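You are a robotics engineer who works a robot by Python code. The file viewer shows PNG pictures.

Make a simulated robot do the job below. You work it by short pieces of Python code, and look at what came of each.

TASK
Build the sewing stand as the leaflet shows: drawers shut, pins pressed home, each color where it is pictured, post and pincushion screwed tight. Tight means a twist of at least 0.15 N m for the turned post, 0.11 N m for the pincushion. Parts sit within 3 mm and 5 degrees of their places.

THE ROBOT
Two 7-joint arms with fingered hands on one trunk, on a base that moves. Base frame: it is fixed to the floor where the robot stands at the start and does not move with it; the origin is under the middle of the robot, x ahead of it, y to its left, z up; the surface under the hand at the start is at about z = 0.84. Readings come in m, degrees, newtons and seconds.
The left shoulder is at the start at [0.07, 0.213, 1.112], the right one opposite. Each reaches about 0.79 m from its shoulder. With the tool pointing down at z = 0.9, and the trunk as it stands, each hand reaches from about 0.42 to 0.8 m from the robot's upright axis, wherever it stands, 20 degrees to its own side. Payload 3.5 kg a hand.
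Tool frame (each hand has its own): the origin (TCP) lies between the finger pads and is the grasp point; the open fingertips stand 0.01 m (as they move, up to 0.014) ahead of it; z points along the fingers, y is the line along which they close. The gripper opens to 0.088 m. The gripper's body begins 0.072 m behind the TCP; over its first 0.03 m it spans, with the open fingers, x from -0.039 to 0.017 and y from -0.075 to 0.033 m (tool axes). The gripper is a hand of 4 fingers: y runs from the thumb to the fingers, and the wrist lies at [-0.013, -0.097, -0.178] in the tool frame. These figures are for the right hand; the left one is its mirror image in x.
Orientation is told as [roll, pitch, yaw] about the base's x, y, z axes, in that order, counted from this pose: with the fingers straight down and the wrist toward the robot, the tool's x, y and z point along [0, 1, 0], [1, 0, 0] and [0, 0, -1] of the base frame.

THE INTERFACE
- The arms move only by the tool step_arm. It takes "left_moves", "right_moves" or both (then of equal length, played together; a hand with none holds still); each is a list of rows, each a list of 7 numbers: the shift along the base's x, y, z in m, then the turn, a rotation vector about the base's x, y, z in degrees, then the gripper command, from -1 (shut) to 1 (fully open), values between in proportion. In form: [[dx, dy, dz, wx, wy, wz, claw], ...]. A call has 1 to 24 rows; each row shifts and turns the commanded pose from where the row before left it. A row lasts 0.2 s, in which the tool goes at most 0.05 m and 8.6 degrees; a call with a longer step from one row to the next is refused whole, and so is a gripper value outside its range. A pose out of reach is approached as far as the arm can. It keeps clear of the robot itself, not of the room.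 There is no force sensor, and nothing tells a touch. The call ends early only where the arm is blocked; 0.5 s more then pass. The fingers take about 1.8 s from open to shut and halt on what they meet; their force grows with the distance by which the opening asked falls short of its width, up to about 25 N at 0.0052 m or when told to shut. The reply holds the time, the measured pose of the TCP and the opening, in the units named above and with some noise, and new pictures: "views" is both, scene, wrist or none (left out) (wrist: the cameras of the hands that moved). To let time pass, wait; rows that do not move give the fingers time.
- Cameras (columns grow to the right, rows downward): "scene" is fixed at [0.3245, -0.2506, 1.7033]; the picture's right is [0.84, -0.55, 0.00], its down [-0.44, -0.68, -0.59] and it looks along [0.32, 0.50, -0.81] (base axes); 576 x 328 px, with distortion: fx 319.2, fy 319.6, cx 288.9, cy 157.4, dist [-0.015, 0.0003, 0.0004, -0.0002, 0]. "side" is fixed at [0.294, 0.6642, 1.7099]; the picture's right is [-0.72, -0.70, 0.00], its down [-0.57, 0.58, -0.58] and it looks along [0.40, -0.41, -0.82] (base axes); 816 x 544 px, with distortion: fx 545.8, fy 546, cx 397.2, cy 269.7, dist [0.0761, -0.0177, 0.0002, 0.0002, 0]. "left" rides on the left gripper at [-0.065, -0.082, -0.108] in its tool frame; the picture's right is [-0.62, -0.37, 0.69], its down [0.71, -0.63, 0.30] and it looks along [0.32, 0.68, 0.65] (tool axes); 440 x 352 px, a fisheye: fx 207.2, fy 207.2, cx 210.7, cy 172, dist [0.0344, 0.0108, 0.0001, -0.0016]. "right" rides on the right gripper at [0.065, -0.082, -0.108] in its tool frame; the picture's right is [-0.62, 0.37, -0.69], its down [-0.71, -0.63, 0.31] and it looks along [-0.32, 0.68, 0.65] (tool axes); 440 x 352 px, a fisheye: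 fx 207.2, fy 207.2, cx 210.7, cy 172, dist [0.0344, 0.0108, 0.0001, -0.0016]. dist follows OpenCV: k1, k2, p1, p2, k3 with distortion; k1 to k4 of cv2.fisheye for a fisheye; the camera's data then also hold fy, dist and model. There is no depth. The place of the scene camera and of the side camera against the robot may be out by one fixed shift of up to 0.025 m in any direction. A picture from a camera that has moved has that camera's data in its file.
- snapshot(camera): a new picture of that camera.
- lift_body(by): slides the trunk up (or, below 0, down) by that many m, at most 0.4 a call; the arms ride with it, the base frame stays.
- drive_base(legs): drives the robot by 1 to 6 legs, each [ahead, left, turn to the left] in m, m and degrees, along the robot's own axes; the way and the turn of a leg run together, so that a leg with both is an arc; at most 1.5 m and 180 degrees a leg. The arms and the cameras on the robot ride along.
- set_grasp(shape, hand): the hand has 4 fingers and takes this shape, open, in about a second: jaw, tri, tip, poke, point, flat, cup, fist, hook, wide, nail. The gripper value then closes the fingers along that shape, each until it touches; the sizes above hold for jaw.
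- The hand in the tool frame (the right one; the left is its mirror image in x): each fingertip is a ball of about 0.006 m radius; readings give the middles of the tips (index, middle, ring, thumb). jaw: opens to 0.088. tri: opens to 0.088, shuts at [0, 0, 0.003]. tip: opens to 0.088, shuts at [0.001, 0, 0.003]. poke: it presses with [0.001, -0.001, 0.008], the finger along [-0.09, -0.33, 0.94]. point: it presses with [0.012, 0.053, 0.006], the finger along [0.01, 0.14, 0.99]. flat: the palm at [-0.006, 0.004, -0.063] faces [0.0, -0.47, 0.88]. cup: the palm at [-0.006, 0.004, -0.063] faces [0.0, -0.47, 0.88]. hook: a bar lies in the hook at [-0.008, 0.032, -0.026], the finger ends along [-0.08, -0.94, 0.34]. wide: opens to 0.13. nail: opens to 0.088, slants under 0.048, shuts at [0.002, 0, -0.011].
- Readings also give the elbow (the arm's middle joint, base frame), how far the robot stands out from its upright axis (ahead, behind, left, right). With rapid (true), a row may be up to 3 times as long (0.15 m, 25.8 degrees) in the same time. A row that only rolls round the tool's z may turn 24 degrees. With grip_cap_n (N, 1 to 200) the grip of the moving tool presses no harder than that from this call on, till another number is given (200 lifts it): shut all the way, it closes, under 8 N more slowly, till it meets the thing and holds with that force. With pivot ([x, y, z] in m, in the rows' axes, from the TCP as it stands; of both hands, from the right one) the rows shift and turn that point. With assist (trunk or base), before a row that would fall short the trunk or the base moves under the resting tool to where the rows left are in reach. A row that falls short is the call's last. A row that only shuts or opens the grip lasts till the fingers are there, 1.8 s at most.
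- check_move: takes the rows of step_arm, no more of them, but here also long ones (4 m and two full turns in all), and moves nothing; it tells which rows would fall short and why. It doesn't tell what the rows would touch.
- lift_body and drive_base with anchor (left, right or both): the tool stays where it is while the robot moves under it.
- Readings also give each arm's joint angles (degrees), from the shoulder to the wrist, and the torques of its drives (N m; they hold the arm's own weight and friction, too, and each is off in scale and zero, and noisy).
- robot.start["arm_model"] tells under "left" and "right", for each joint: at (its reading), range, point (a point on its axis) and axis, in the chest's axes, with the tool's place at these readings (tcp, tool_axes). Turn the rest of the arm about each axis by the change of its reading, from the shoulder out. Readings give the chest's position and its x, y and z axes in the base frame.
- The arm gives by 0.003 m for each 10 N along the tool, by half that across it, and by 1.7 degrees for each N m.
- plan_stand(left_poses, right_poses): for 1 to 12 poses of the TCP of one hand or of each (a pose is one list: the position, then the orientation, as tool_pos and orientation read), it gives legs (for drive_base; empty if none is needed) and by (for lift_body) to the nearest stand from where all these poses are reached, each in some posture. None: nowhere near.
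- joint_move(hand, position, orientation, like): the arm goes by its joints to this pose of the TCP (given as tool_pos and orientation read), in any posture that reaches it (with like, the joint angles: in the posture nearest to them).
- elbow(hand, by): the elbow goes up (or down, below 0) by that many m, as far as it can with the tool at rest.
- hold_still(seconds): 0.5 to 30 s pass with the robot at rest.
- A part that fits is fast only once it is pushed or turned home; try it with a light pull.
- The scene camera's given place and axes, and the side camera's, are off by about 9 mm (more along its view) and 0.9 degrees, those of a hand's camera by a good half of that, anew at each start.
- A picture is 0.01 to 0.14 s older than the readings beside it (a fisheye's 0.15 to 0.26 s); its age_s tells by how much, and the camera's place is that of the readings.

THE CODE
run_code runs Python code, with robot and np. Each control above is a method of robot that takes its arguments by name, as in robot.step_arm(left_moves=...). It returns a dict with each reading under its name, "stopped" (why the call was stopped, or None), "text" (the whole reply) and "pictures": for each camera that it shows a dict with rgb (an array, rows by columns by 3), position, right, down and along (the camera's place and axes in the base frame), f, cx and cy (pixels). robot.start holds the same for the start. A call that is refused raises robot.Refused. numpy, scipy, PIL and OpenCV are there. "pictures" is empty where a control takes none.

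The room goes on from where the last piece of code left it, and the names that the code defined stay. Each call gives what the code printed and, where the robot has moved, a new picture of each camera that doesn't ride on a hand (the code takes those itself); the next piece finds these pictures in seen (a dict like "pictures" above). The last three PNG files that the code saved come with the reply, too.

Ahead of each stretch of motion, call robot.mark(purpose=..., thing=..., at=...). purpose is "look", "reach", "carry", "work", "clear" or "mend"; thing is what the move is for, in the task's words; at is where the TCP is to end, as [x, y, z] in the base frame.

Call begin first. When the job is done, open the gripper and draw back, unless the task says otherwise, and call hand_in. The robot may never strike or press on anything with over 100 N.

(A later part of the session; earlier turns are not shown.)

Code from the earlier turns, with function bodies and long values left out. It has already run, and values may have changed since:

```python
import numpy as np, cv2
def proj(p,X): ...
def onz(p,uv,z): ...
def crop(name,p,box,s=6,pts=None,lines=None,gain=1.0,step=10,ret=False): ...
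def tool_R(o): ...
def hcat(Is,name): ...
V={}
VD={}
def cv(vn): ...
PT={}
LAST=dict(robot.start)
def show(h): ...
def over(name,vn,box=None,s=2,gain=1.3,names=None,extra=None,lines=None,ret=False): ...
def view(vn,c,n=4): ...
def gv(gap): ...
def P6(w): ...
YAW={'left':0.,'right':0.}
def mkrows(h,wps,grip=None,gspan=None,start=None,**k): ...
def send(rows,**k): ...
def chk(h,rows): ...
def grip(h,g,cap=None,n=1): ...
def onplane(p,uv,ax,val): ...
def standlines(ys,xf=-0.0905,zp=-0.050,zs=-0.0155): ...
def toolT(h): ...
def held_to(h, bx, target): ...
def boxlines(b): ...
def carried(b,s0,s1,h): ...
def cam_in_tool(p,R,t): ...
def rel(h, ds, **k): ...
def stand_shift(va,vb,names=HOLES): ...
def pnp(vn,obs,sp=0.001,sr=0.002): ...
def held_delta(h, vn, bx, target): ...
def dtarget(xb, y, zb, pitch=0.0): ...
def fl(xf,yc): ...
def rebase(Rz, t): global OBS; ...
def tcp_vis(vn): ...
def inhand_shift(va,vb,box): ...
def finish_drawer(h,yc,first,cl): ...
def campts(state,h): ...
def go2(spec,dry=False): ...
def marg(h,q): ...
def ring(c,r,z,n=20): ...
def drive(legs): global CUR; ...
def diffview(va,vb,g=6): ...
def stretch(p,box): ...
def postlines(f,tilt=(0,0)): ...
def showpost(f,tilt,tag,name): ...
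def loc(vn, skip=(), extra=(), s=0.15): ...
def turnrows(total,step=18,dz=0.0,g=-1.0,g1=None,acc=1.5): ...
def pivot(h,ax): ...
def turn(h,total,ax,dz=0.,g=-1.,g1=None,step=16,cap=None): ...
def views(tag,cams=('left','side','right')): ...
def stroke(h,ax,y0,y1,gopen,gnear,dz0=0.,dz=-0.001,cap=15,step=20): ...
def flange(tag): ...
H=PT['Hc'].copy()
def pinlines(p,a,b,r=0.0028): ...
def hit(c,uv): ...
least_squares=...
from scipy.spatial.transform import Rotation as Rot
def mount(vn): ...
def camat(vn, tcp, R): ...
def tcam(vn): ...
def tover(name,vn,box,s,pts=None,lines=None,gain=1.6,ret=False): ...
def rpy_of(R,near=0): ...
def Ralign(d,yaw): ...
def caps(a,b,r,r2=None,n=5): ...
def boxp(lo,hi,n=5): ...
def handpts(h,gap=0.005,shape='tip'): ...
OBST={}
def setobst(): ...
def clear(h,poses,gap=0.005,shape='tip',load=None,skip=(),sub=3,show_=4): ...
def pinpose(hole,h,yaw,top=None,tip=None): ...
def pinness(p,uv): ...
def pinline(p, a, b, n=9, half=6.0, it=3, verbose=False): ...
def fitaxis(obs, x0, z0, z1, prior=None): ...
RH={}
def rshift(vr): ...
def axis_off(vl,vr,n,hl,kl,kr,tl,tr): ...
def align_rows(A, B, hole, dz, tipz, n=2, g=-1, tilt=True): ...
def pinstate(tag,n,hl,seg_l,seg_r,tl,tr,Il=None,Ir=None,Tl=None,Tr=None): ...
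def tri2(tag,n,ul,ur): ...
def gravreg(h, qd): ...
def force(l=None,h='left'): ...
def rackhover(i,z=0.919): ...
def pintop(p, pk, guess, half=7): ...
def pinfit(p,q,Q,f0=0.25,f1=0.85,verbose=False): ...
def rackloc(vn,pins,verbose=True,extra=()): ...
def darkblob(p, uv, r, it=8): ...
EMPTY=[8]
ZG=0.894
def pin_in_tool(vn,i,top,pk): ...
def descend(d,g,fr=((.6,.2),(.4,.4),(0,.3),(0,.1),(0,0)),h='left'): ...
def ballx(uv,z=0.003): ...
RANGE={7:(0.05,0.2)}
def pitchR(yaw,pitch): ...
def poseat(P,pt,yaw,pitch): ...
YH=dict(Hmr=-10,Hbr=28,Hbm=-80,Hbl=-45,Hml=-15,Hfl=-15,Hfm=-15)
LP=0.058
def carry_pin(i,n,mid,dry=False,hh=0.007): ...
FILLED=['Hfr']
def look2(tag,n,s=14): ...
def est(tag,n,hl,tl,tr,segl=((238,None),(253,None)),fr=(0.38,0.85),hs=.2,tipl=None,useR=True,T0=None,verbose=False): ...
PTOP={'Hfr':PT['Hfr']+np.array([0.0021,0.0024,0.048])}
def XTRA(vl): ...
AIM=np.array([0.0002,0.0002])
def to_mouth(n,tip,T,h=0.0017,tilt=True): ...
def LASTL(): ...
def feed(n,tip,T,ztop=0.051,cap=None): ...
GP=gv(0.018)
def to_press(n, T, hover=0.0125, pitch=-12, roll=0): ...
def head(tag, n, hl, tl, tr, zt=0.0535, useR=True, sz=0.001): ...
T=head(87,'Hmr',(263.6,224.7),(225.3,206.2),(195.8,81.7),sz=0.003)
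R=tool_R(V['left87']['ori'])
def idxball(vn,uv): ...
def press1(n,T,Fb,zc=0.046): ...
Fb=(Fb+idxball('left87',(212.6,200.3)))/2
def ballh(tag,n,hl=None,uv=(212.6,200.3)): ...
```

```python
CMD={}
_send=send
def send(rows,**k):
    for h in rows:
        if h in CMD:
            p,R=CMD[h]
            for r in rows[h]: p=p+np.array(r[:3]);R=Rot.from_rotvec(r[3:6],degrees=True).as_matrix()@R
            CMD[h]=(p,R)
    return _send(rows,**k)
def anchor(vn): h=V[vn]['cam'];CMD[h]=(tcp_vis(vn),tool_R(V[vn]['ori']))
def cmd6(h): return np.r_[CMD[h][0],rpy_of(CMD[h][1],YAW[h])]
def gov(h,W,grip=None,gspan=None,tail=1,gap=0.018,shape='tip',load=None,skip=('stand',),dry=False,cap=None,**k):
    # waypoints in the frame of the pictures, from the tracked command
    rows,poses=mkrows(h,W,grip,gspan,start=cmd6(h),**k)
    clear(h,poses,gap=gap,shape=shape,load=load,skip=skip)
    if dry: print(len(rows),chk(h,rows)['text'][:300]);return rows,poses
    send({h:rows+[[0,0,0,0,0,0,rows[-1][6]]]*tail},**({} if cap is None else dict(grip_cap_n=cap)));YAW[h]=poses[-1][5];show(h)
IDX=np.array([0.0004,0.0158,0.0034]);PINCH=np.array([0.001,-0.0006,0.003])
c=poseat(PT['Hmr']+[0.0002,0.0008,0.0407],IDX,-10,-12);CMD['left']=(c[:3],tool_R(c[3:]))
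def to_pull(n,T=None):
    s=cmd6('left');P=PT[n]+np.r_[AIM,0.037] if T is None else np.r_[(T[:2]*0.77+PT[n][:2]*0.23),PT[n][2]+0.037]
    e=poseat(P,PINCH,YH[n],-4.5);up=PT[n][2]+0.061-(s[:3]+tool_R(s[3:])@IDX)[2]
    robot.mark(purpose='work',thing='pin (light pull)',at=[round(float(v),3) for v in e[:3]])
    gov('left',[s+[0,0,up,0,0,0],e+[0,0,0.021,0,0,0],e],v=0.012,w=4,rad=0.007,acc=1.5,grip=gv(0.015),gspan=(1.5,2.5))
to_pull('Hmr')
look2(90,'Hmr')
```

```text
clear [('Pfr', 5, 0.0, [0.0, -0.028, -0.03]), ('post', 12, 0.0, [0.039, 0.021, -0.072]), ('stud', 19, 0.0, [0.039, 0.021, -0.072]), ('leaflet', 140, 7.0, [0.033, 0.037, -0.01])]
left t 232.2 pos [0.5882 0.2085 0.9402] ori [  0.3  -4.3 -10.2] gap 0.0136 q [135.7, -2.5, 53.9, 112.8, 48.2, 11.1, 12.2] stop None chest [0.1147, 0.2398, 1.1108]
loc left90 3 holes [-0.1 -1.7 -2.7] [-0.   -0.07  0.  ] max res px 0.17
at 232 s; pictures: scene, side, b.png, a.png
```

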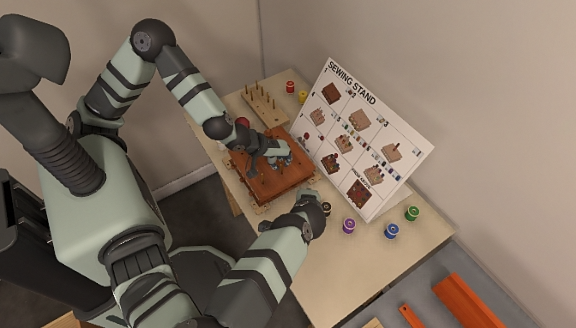

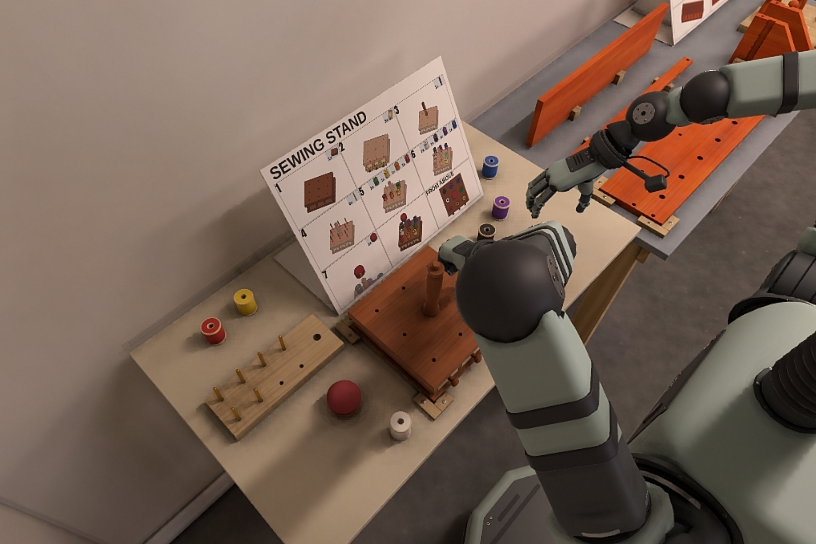

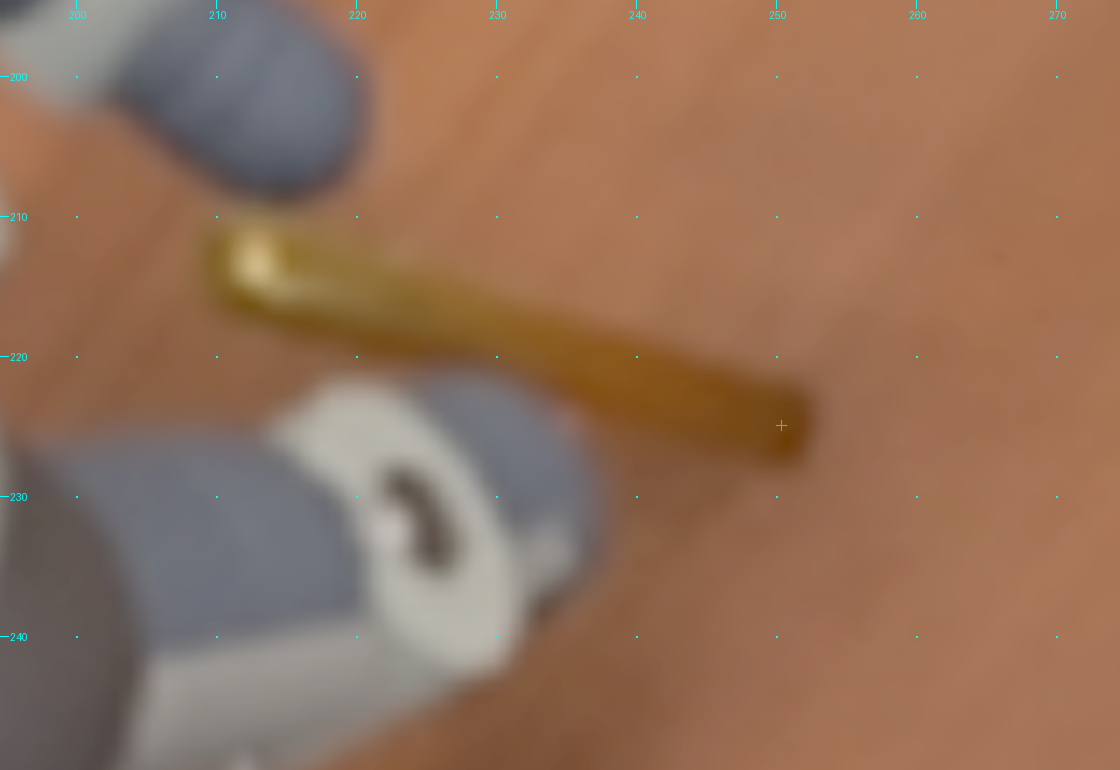

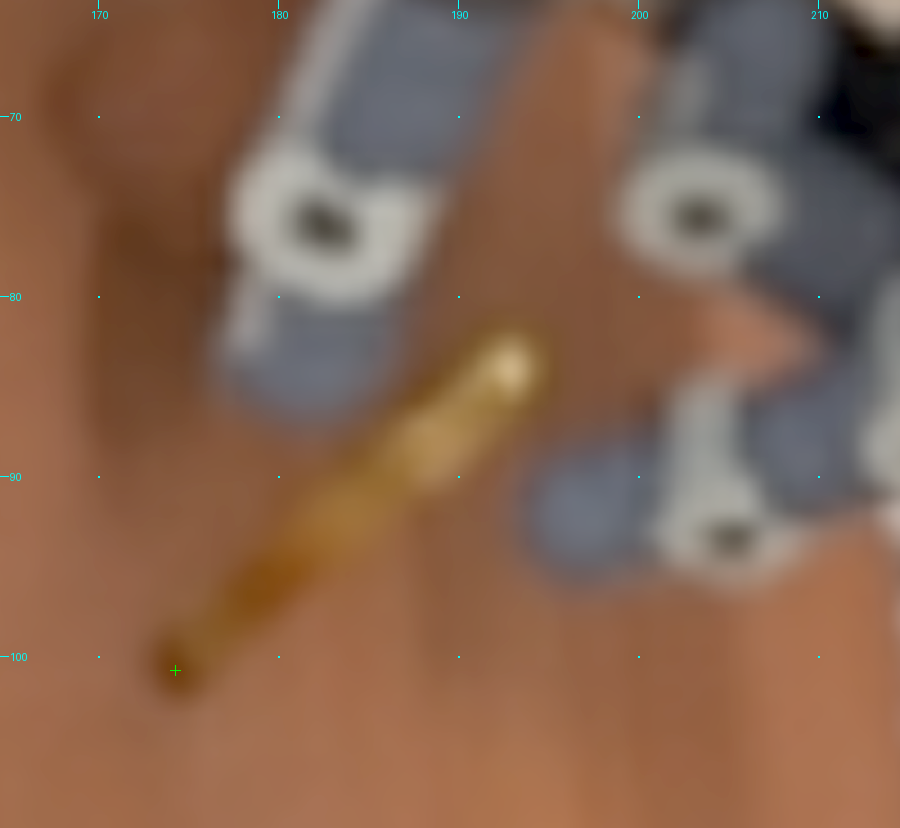

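```python
T=head(90,'Hmr',(250,224.8),(212.6,213.8),(192.8,84),zt=0.048,sz=0.003);anchor('left90');PTOP['Hmr']=T
def pull(n,tag,hl=None):
    grip('left',-1,cap=3);views(tag,('left','right'))
    send({'left':[[0,0,0.003,0,0,0,-1],[0,0,0,0,0,0,-1]]});print('pull',force()[0],LAST['left_fingertips'])
    views(tag+1,('left','right'))
    a=proj(cv('right54'),[PT[n],PT[n]+[0,0,0.06]]);lo=a.min(0)-7;hi=a.max(0)+7
    hcat([tover('b.png','left%d'%v,(202,200,258,234),9,gain=1.8,ret=True) for v in(tag,tag+1)],'b.png')
    hcat([crop('a.png',V['right%d'%v],(lo[0],lo[1],hi[0],hi[1]),12,gain=1.6,ret=True) for v in(tag,tag+1)],'a.png')
pull('Hmr',91)
```

```text
loc left90 4 holes [-0.  -1.6 -2.7] [ 0.   -0.07  0.02] max res px 0.18
head [-0.3  0.1 46.6] res [ 0.3  0.1  0.6 -0.2 -0.5] in tool [ 0.4  0.  -4.9]
left t 233.5 pos [0.5885 0.2084 0.94  ] ori [  0.2  -4.4 -10.2] gap 0.0008 q [135.7, -2.6, 53.9, 112.7, 48.2, 11.2, 12.2] stop None chest [0.1147, 0.2399, 1.1108]
   tips [[-0.0009, 0.0049, 0.0038], [0.007, -0.0033, -0.0421], [0.0212, -0.0058, -0.05], [0.0004, -0.0087, 0.0021]]
pull [ 0.4  0.4 -4.1] [[-0.0009, 0.0049, 0.0038], [0.0066, -0.003, -0.0448], [0.0212, -0.0059, -0.0515], [0.0003, -0.0103, 0.0016]]
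at 234 s; pictures: scene, side, b.png, a.png
```

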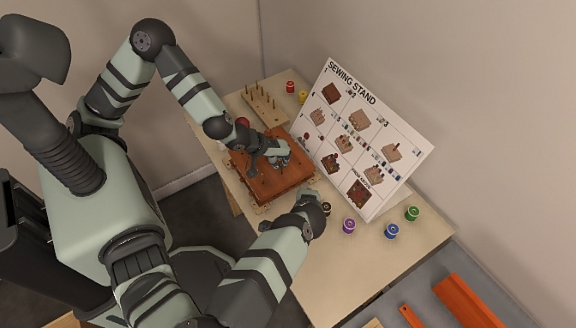

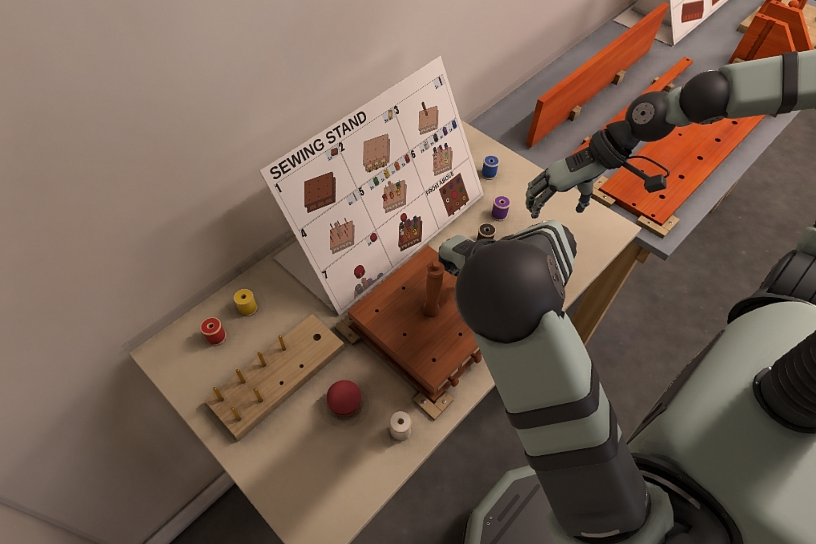

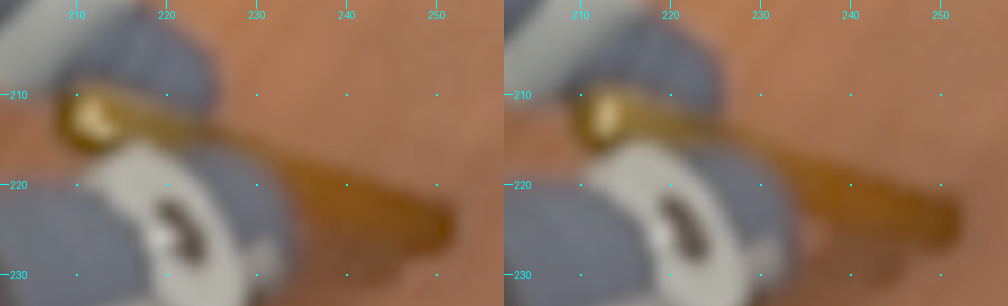

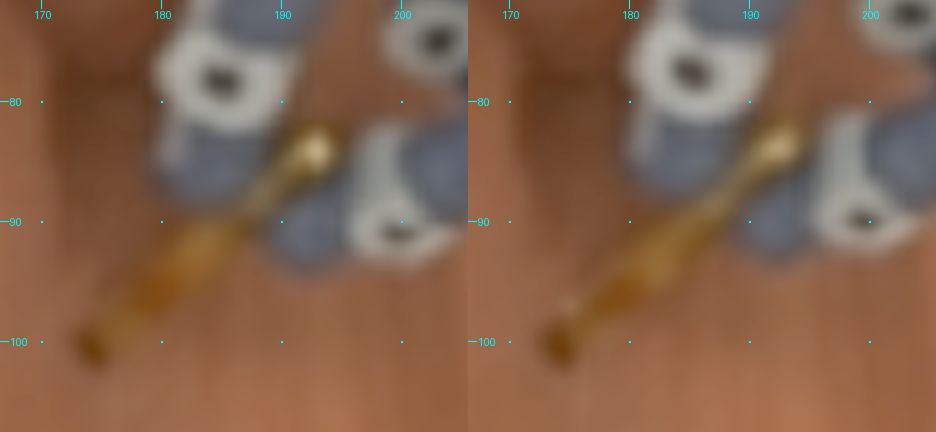

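```python
GO=gv(0.016)
def to_rack(n,i,mid,tag,pins):
    FILLED.append(n);OBST['P'+n[1:]]=(PT[n][:2],0.0035,H[2]+0.051)
    s=cmd6('left');robot.mark(purpose='clear',thing='pin',at=[round(float(v),3) for v in s[:3]+[0,0,0.04]])
    send({'left':[[0,0,0,0,0,0,GO]]})
    Q=PT['Q%d'%i];e=poseat(np.r_[Q[:2],ZG+0.023],PINCH,0,-4.5)
    robot.mark(purpose='reach',thing='pin',at=[round(float(v),3) for v in e[:3]-[0,0,0.023]])
    W=[s+[0,0,0.05,0,0,0]]+[np.r_[m[:3],s[3:]+(e[3:]-s[3:])*m[3]] for m in mid]+[e+[0,0,0.045,0,0,0],e]
    gov('left',W,rad=[0.02]+[0.04]*len(mid)+[0.03],gap=0.016,skip=('stand','P'+n[1:],'Q%d'%i))
    rlook(tag,i,pins,(0.2,0.7));views(tag,('side',))
def rlook(tag,i,pins,rng):
    global RO
    views(tag,('left',));RANGE.clear();RANGE[i]=rng
    p,RO=rackloc('left%d'%tag,pins)
    pk=pinline(p,*proj(p,[PT['q%d'%i]+(PT['Q%d'%i]-PT['q%d'%i])*f for f in rng[::-1]]),half=6.5);RO[i]=(pk,None)
    crop('a.png',p,(195,195,275,245),14,pts=list(pk[::4])+list(proj(p,[PT['q%d'%i],PT['Q%d'%i]])),gain=1.6)
to_rack('Hmr',6,[(0.615,0.21,1.055,0.1),(0.66,0.35,1.055,.7)],93,[4,3])
over('b.png','side93',box=(445,262,500,316),s=16,names=['Hfr','Hmr'],extra=[PT[n]+[0,0,0.047] for n in FILLED])
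```

```text
clear [('post', 13, 0.0, [0.039, -0.003, -0.072]), ('Q2', 19, 16.0, [0.0, 0.025, -0.007]), ('stud', 21, 0.0, [0.039, -0.003, -0.081]), ('Q5', 21, 16.0, [0.033, -0.001, -0.01])]
left t 240.1 pos [0.6839 0.5713 0.9179] ori [-0.2 -4.6  0. ] gap 0.0174 q [136.6, 48.8, 25.2, 102.1, 29.0, 7.4, -42.9] stop None chest [0.1139, 0.2409, 1.1115]
rackloc [ 0.4 -0.1 -2.8] [0.01 0.01 0.04] sd [0.32 0.29 0.42] {'q8': [-0.1, 0.0], 'q7': [0.1, 0.0], 'big': [0.1, 0.1], 'Q4': [-0.4, -1.0], 'Q3': [-0.1, -1.0]} vis [0.6804 0.5711 0.9192] read [0.6839 0.5713 0.9179]
at 240 s; pictures: scene, side, a.png, b.png
```

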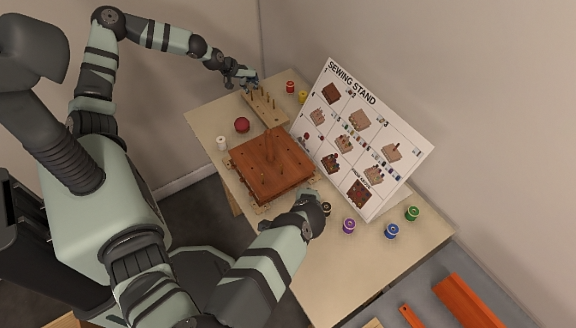

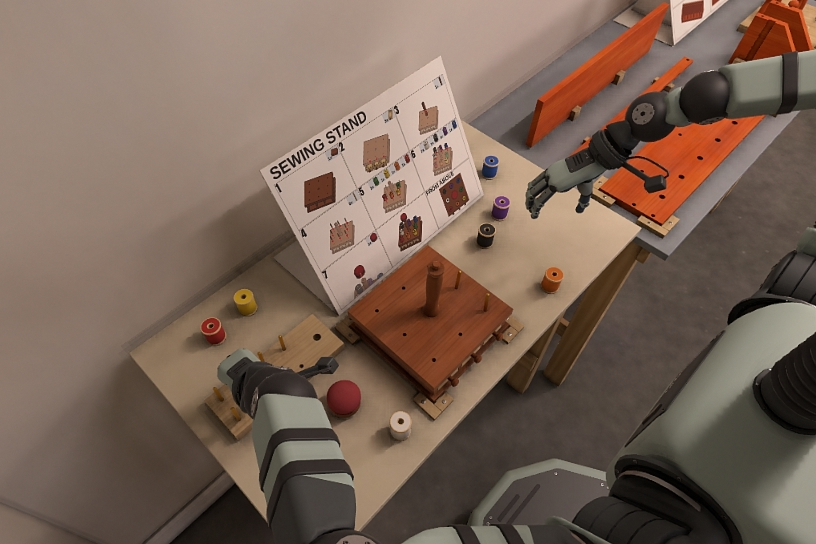

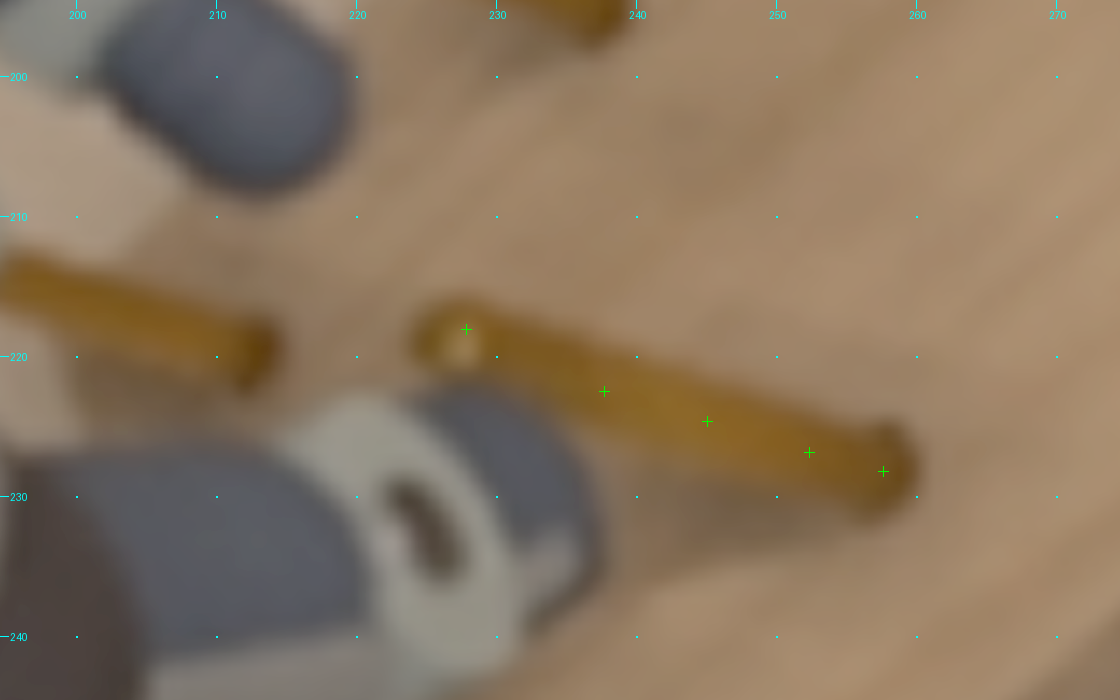

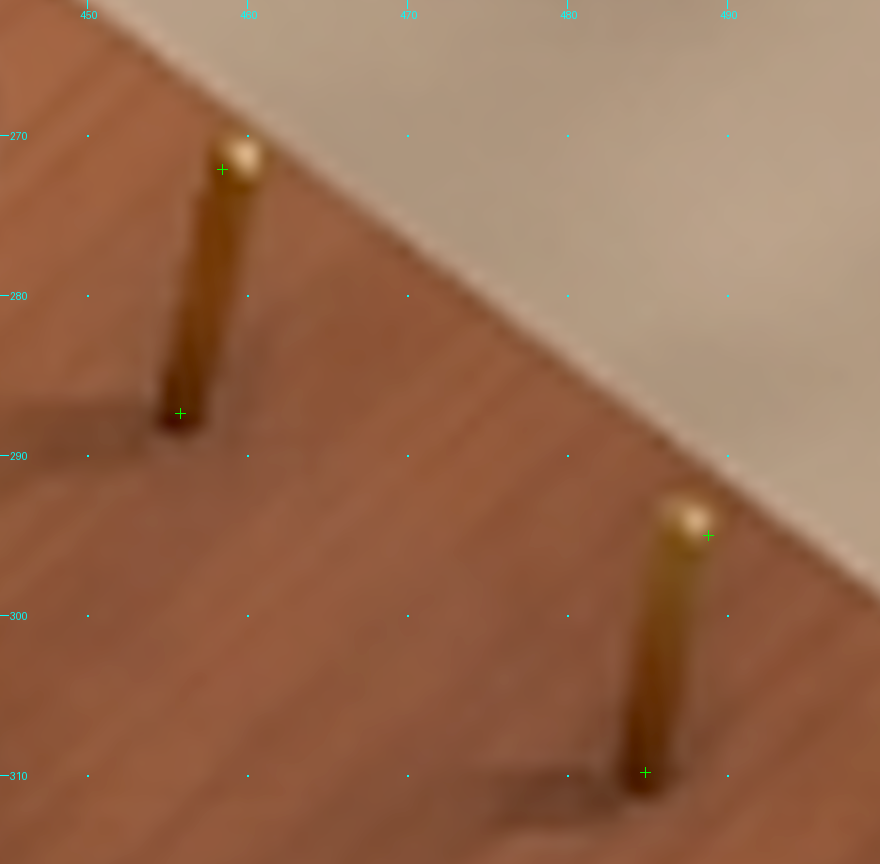

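```python
PINCH=np.array([0.0012,-0.0006,0.003])
def rdown(tag,i,top,pins):
    G,d=pin_in_tool('left%d'%tag,i,top,RO[i][0]);print((d*1000).round(1));anchor('left%d'%tag)
    descend(d+[0,0.0004,0],gv(0.013));rlook(tag+1,i,pins,(0.15,0.85))
rdown(93,6,(227.4,219.1),[4,3])
```

```text
top [-0.5  0.8  0. ] base [-0.1  0.2  0. ] grasp pt in tool [ 2.15 -1.78 25.17]
[  0.6   0.9 -22.2]
left t 241.5 pos [0.684  0.5732 0.8947] ori [-0.2 -4.6  0. ] gap 0.0129 q [132.6, 49.6, 26.1, 101.4, 27.1, 9.6, -44.2] stop None chest [0.114, 0.2408, 1.1115]
rackloc [ 0.5 -1.2 -3.6] [ 0.03 -0.    0.06] sd [0.28 0.27 0.38] {'q8': [-0.0, 0.1], 'q7': [0.1, -0.1], 'big': [0.1, 0.2], 'Q4': [-0.5, -1.0], 'Q3': [-0.7, -1.4]} vis [0.6819 0.5707 0.8977] read [0.684  0.5732 0.8947]
at 242 s; pictures: scene, side, a.png
```

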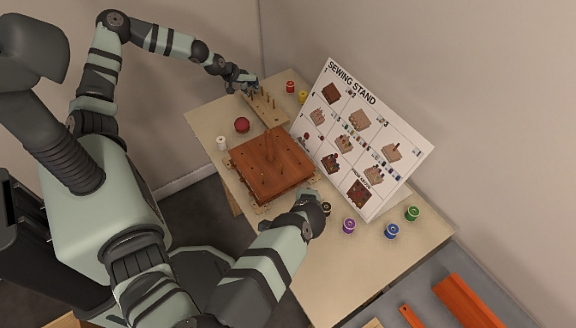

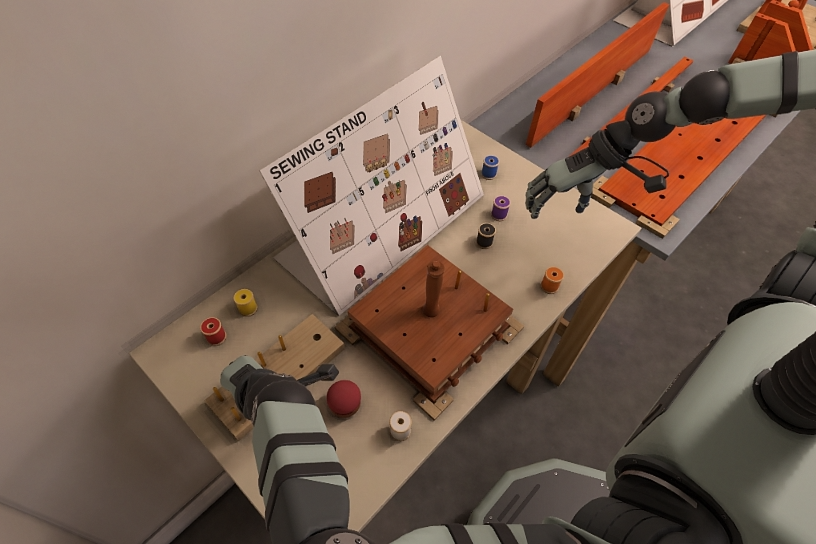

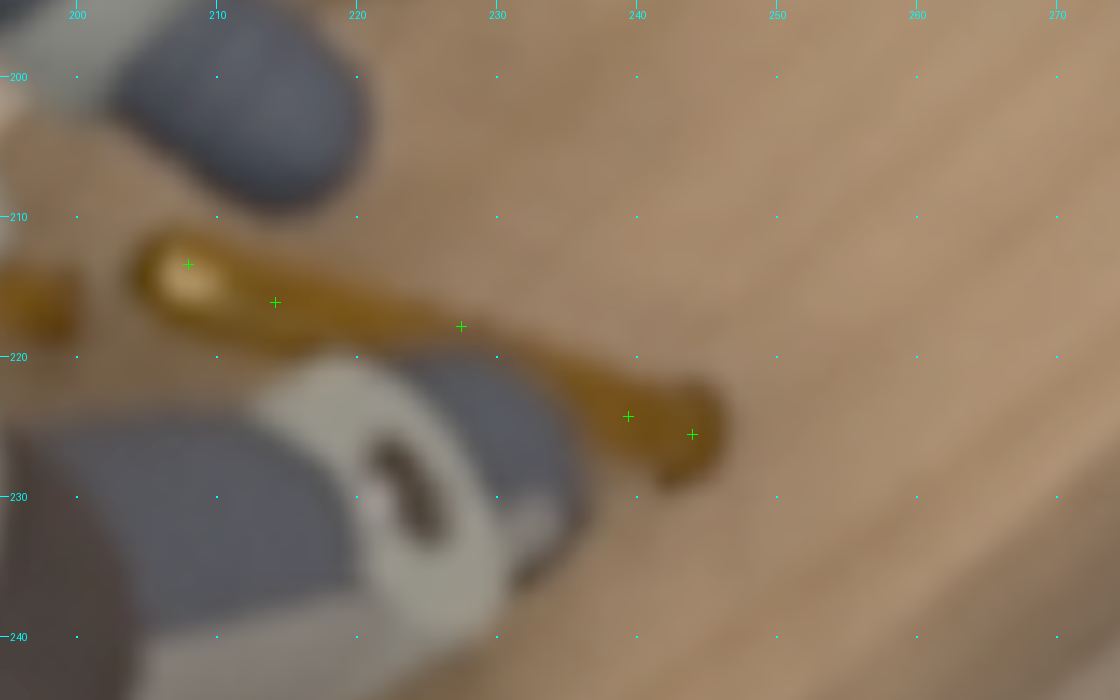

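```python
def rclose(tag,i,top,base=None):
    pk=RO[i][0] if base is None else np.array([top,base,base,base],float)
    G,d=pin_in_tool('left%d'%tag,i,top,pk);print((d*1000).round(1));anchor('left%d'%tag)
    if np.abs(d[:2]).max()>0.0005: send({'left':[[float(d[0]),float(d[1]),float(d[2]),0,0,0,gv(0.013)]]})
    grip('left',-1,cap=4)
    views(tag+1,('left',));rackloc('left%d'%(tag+1),[])
    hcat([crop('a.png',V[v],(198,195,258,235),11,gain=1.6,ret=True) for v in('left%d'%(tag+1),'left79')],'a.png')
rclose(94,6,(207.7,214.3),(240,224.5))
```

```text
top [-0.4  0.5  0. ] base [-0.1  0.1  0. ] grasp pt in tool [ 2.32 -1.51  3.53]
[-0.9  1.1 -0.6]
left t 243.3 pos [0.6833 0.5739 0.8954] ori [-0.2 -4.6  0. ] gap 0.0023 q [132.8, 49.8, 25.9, 101.6, 27.1, 9.6, -44.4] stop None chest [0.1139, 0.2409, 1.1115]
   tips [[-0.0009, 0.006, 0.0032], [0.0072, -0.0029, -0.0421], [0.0215, -0.006, -0.0498], [-0.0002, -0.0081, 0.0025]]
rackloc [ 1.  -0.4 -3.9] [0.03 0.03 0.05] sd [0.29 0.27 0.39] {'q8': [-0.0, 0.0], 'q7': [-0.1, -0.0], 'big': [0.2, 0.0]} vis [0.6805 0.5716 0.8968] read [0.6833 0.5739 0.8954]
at 243 s; pictures: scene, side, a.png
```

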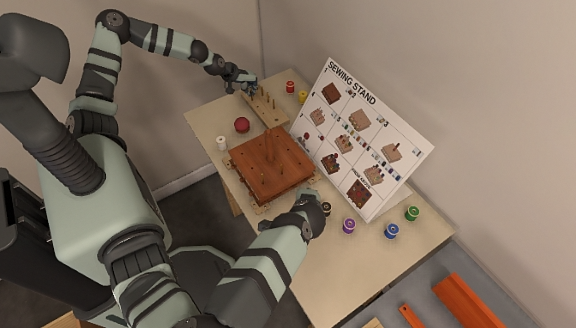

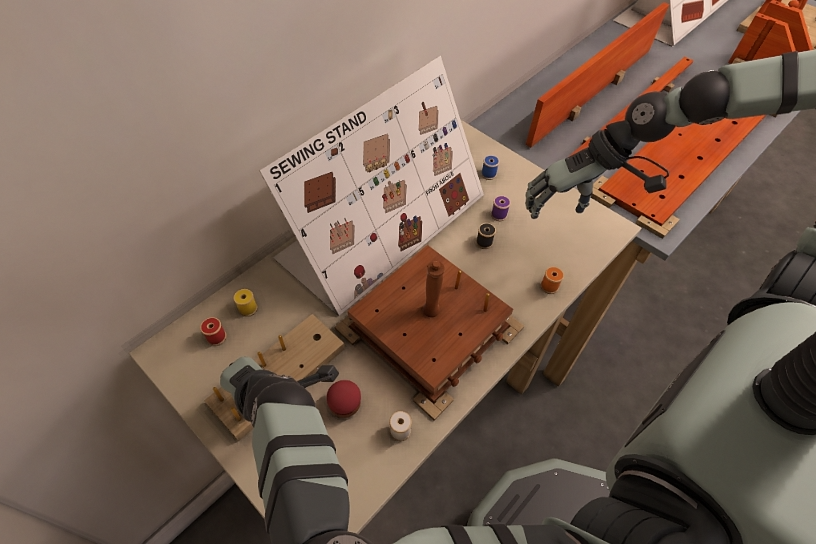

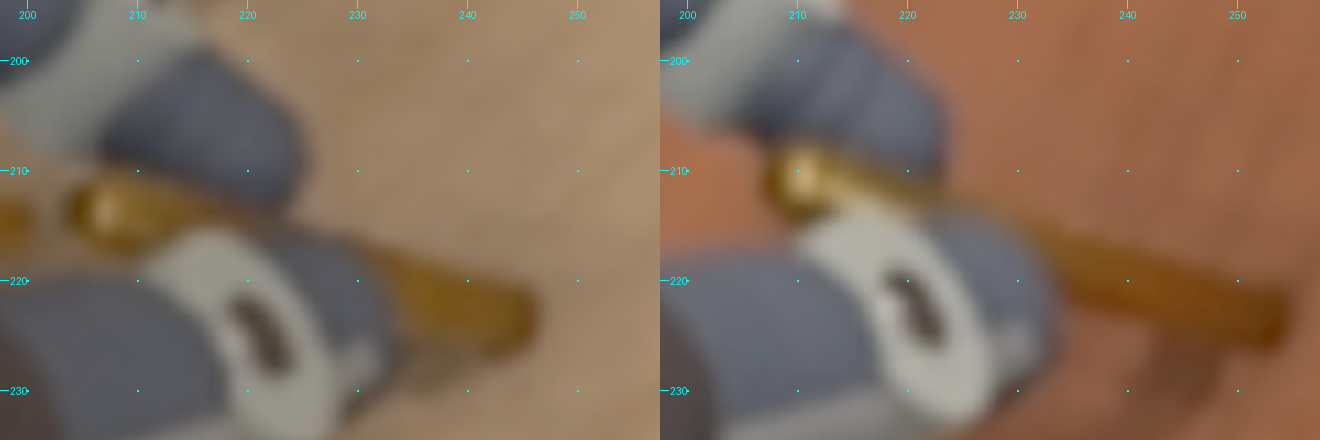

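```python
def carry_pin(i,n,mid,tag,dry=False,hh=0.007,vn=None):
    OBST.pop('Q%d'%i,None);anchor(vn or LASTL())
    s=cmd6('left');dvec=tool_R(s[3:]).T@np.array([0,0,-1.]);top=PINCH-dvec*0.0126;tip=top+dvec*LP
    e=poseat(PT[n]+[0,0.0015,hh],tip,YH[n],-4.5)
    W=[s+[0,0,0.06,0,0,0]]+[np.r_[m[:3],s[3:]+(e[3:]-s[3:])*m[3]] for m in mid]+[e+[0,0,0.05,0,0,0],e]
    rows=[[0,0,0.005,0,0,0,-1],[0,0,0.009,0,0,0,-1]]
    r2,poses=mkrows('left',W,start=s+[0,0,0.014,0,0,0],rad=[0.025]+[0.04]*len(mid)+[0.03],acc=2.0)
    rows+=r2+[[0,0,0,0,0,0,-1]]
    c=clear('left',poses,load=caps(top,tip,.003),skip=('stand',));txt=chk('left',rows)['text'];print(len(rows),txt[:60])
    if dry or c[0][1][0]<0.006 or not txt.startswith('every'): print(txt);return
    robot.mark(purpose='carry',thing='pin',at=[round(float(v),3) for v in e[:3]])
    send({'left':rows});YAW['left']=e[5];show('left');print(LAST['left_fingertips']);EMPTY.append(i)
    look2(tag,n)
carry_pin(6,'Hbr',[(0.67,0.36,1.055,.4),(0.655,0.23,1.05,.95)],96)
```

```text
clear [('Q5', 12, 0.0, [0.033, -0.001, -0.01]), ('Q2', 15, 0.0, [0.0, 0.037, -0.01]), ('Q1', 17, 0.0, [0.033, 0.037, -0.01]), ('post', 37, 15.0, [0.039, -0.027, -0.072])]
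18 every row is in reach
left fingertips at the last pose, as n
left t 247.9 pos [0.6548 0.2126 0.9553] ori [ 0.1 -4.6 27.6] gap 0.002 q [126.7, -18.3, 54.2, 77.5, 73.0, -8.0, 27.3] stop None chest [0.113, 0.2397, 1.1119]
[[-0.0009, 0.006, 0.0032], [0.0073, -0.0028, -0.0462], [0.0213, -0.005, -0.0518], [-0.0002, -0.0081, 0.0025]]
no holes in left96
at 248 s; pictures: scene, side, b.png, a.png
```

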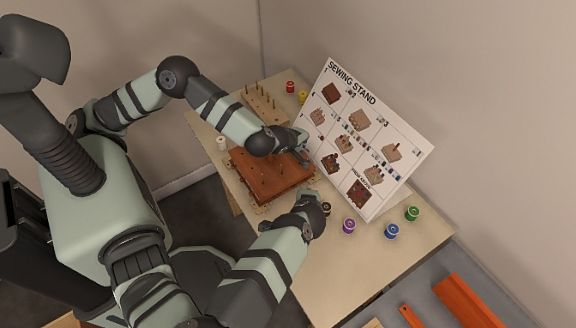

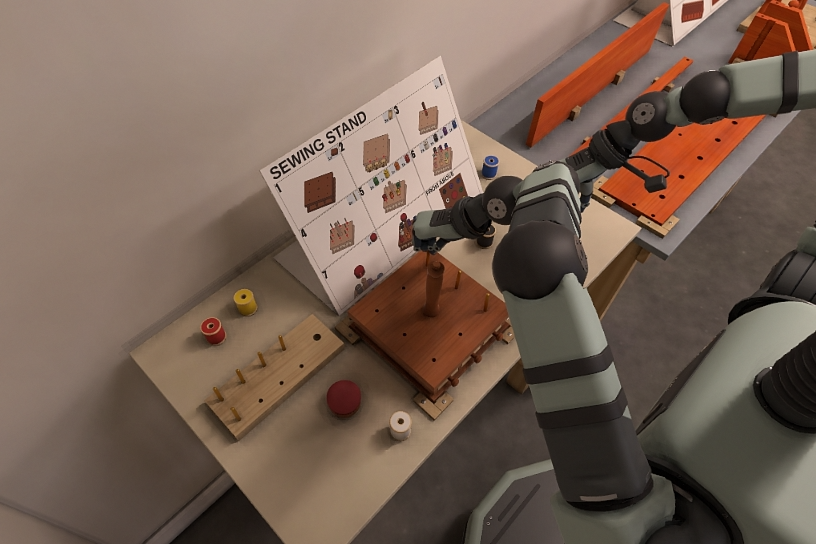

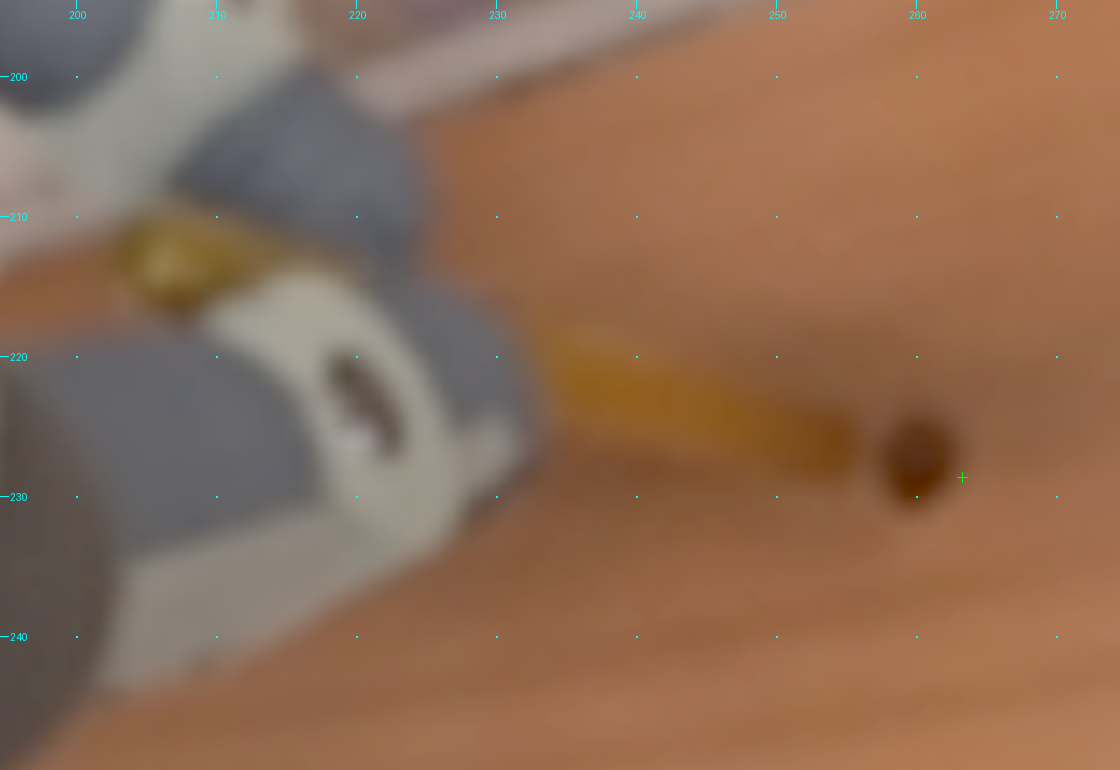

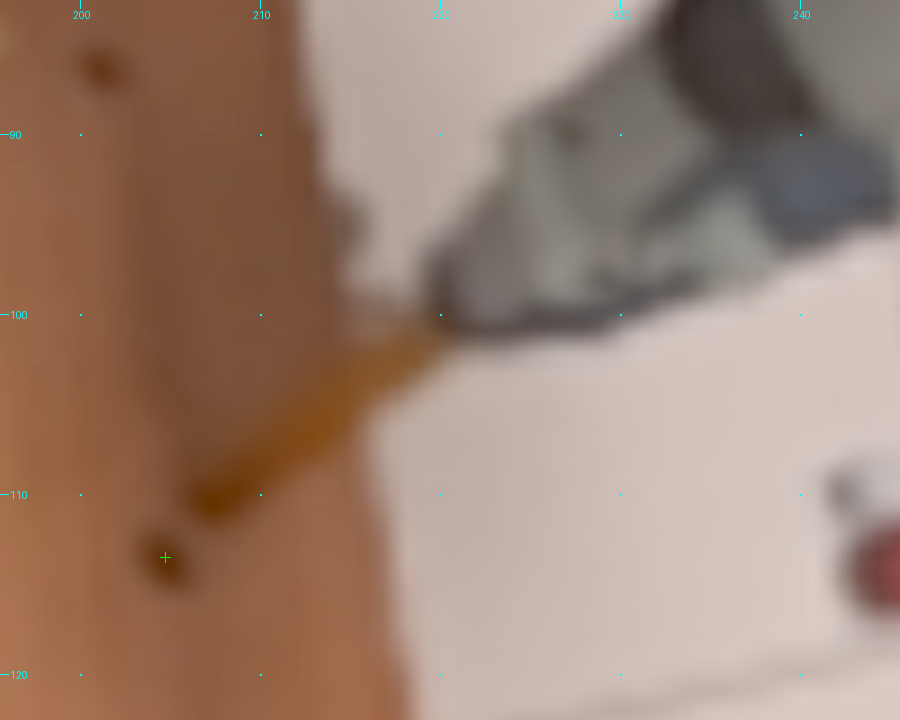

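```python
view('side96','side',8);print({k:PT[k].round(4).tolist() for k in PT if k[0] not in 'qQHS'})
over('a.png','left96',s=3,names=[n for n in PT if n[0] in 'HC'],extra=list(PTOP.values()))
uv=proj(cv('side96'),PT['Hbr'])[0]
over('b.png','side96',box=(uv[0]-16,uv[1]-28,uv[0]+18,uv[1]+6),s=24,names=['Hbr'],extra=[PT['Hbr']+[0,0,0.02]],gain=1.6)
```

```text
{'Ak': [0.5385, -0.1504, 0.8562], 'B1': [0.5956, -0.0356, 0.8699], 'B2': [0.5459, -0.0363, 0.8701], 'B3': [0.5449, 0.0769, 0.8698], 'B4': [0.5953, 0.0783, 0.8701], 'Bk': [0.5709, -0.0486, 0.8554], 'Cbl': [0.6861, 0.376, 0.9009], 'Cbr': [0.686, 0.1725, 0.9007], 'Cfl': [0.4878, 0.3751, 0.9004], 'Cfr': [0.4865, 0.1729, 0.9009], 'D1': [0.622, 0.5349, 0.8699], 'D2': [0.5087, 0.5412, 0.8698], 'D3': [0.5103, 0.5919, 0.8699], 'D4': [0.6248, 0.5862, 0.8699], 'K1': [0.6621, 0.4105, 0.8626], 'K2': [0.6619, 0.6338, 0.8619], 'Pt': [0.7053, 0.4359, 0.9945], 'A1': [0.6651, -0.1747, 0.8702], 'A2': [0.5519, -0.176, 0.8701], 'A3': [0.5516, -0.1253, 0.8701], 'A4': [0.6652, -0.1245, 0.8697], 'sc1': [0.4976, 0.1635, 0.8484], 'sc2': [0.4729, 0.1866, 0.8488], 'big': [0.7043, 0.4347, 0.8624]}
at 248 s; pictures: a.png, b.png
```

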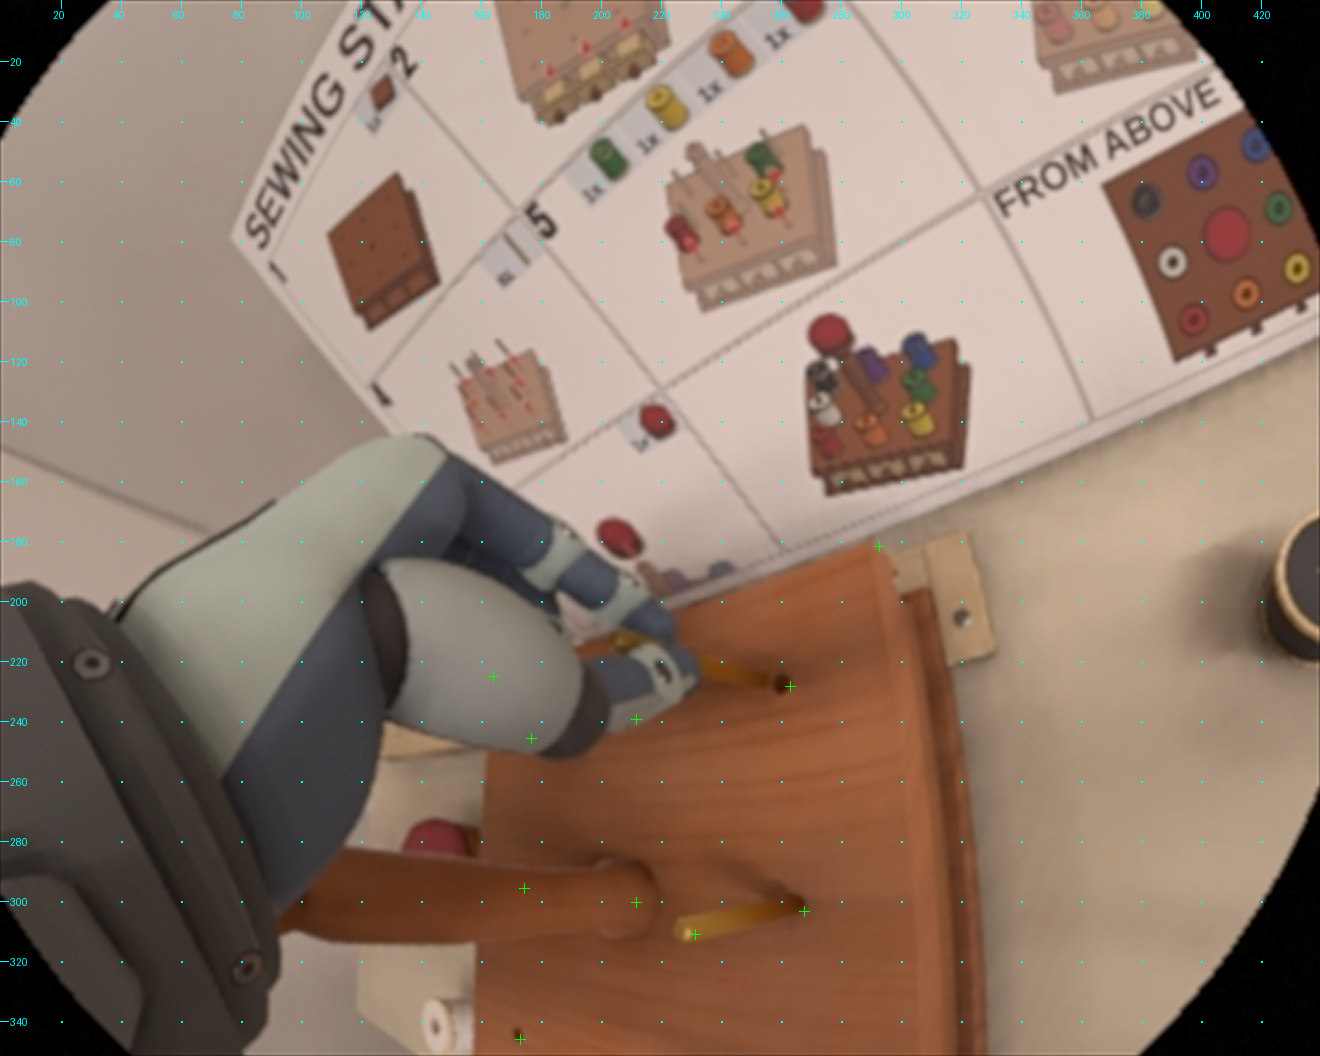

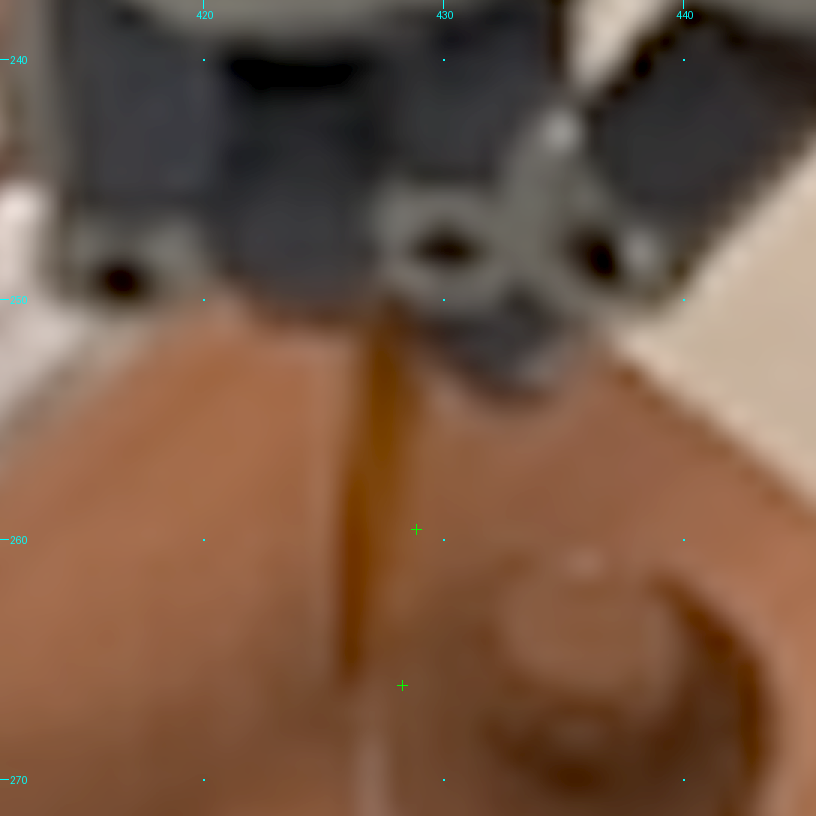

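```python
p=V['left96']
hcat([crop('a.png',p,b,18,gain=1.7,ret=True) for b in [(218,298,242,322),(255,290,277,314),(162,334,184,352)]],'a.png')
print(darkblob(p,np.array([260,227.4]),4.5),darkblob(p,np.array([172.3,344]),3.2))
ks=pinline(V['side96'],(427.8,253),(427.2,260),half=4,verbose=True)
```

```text
[259.4754 227.0062] [172.071  344.1573]
line [427.69 252.99] [426.94 259.98] res [ 0.15 -0.04 -0.14 -0.07  0.02  0.03  0.04  0.03 -0.01] width [2.5 2.7 2.9 2.8 2.8 2.9 2.8 2.7 2.7]
at 248 s; pictures: a.png
```

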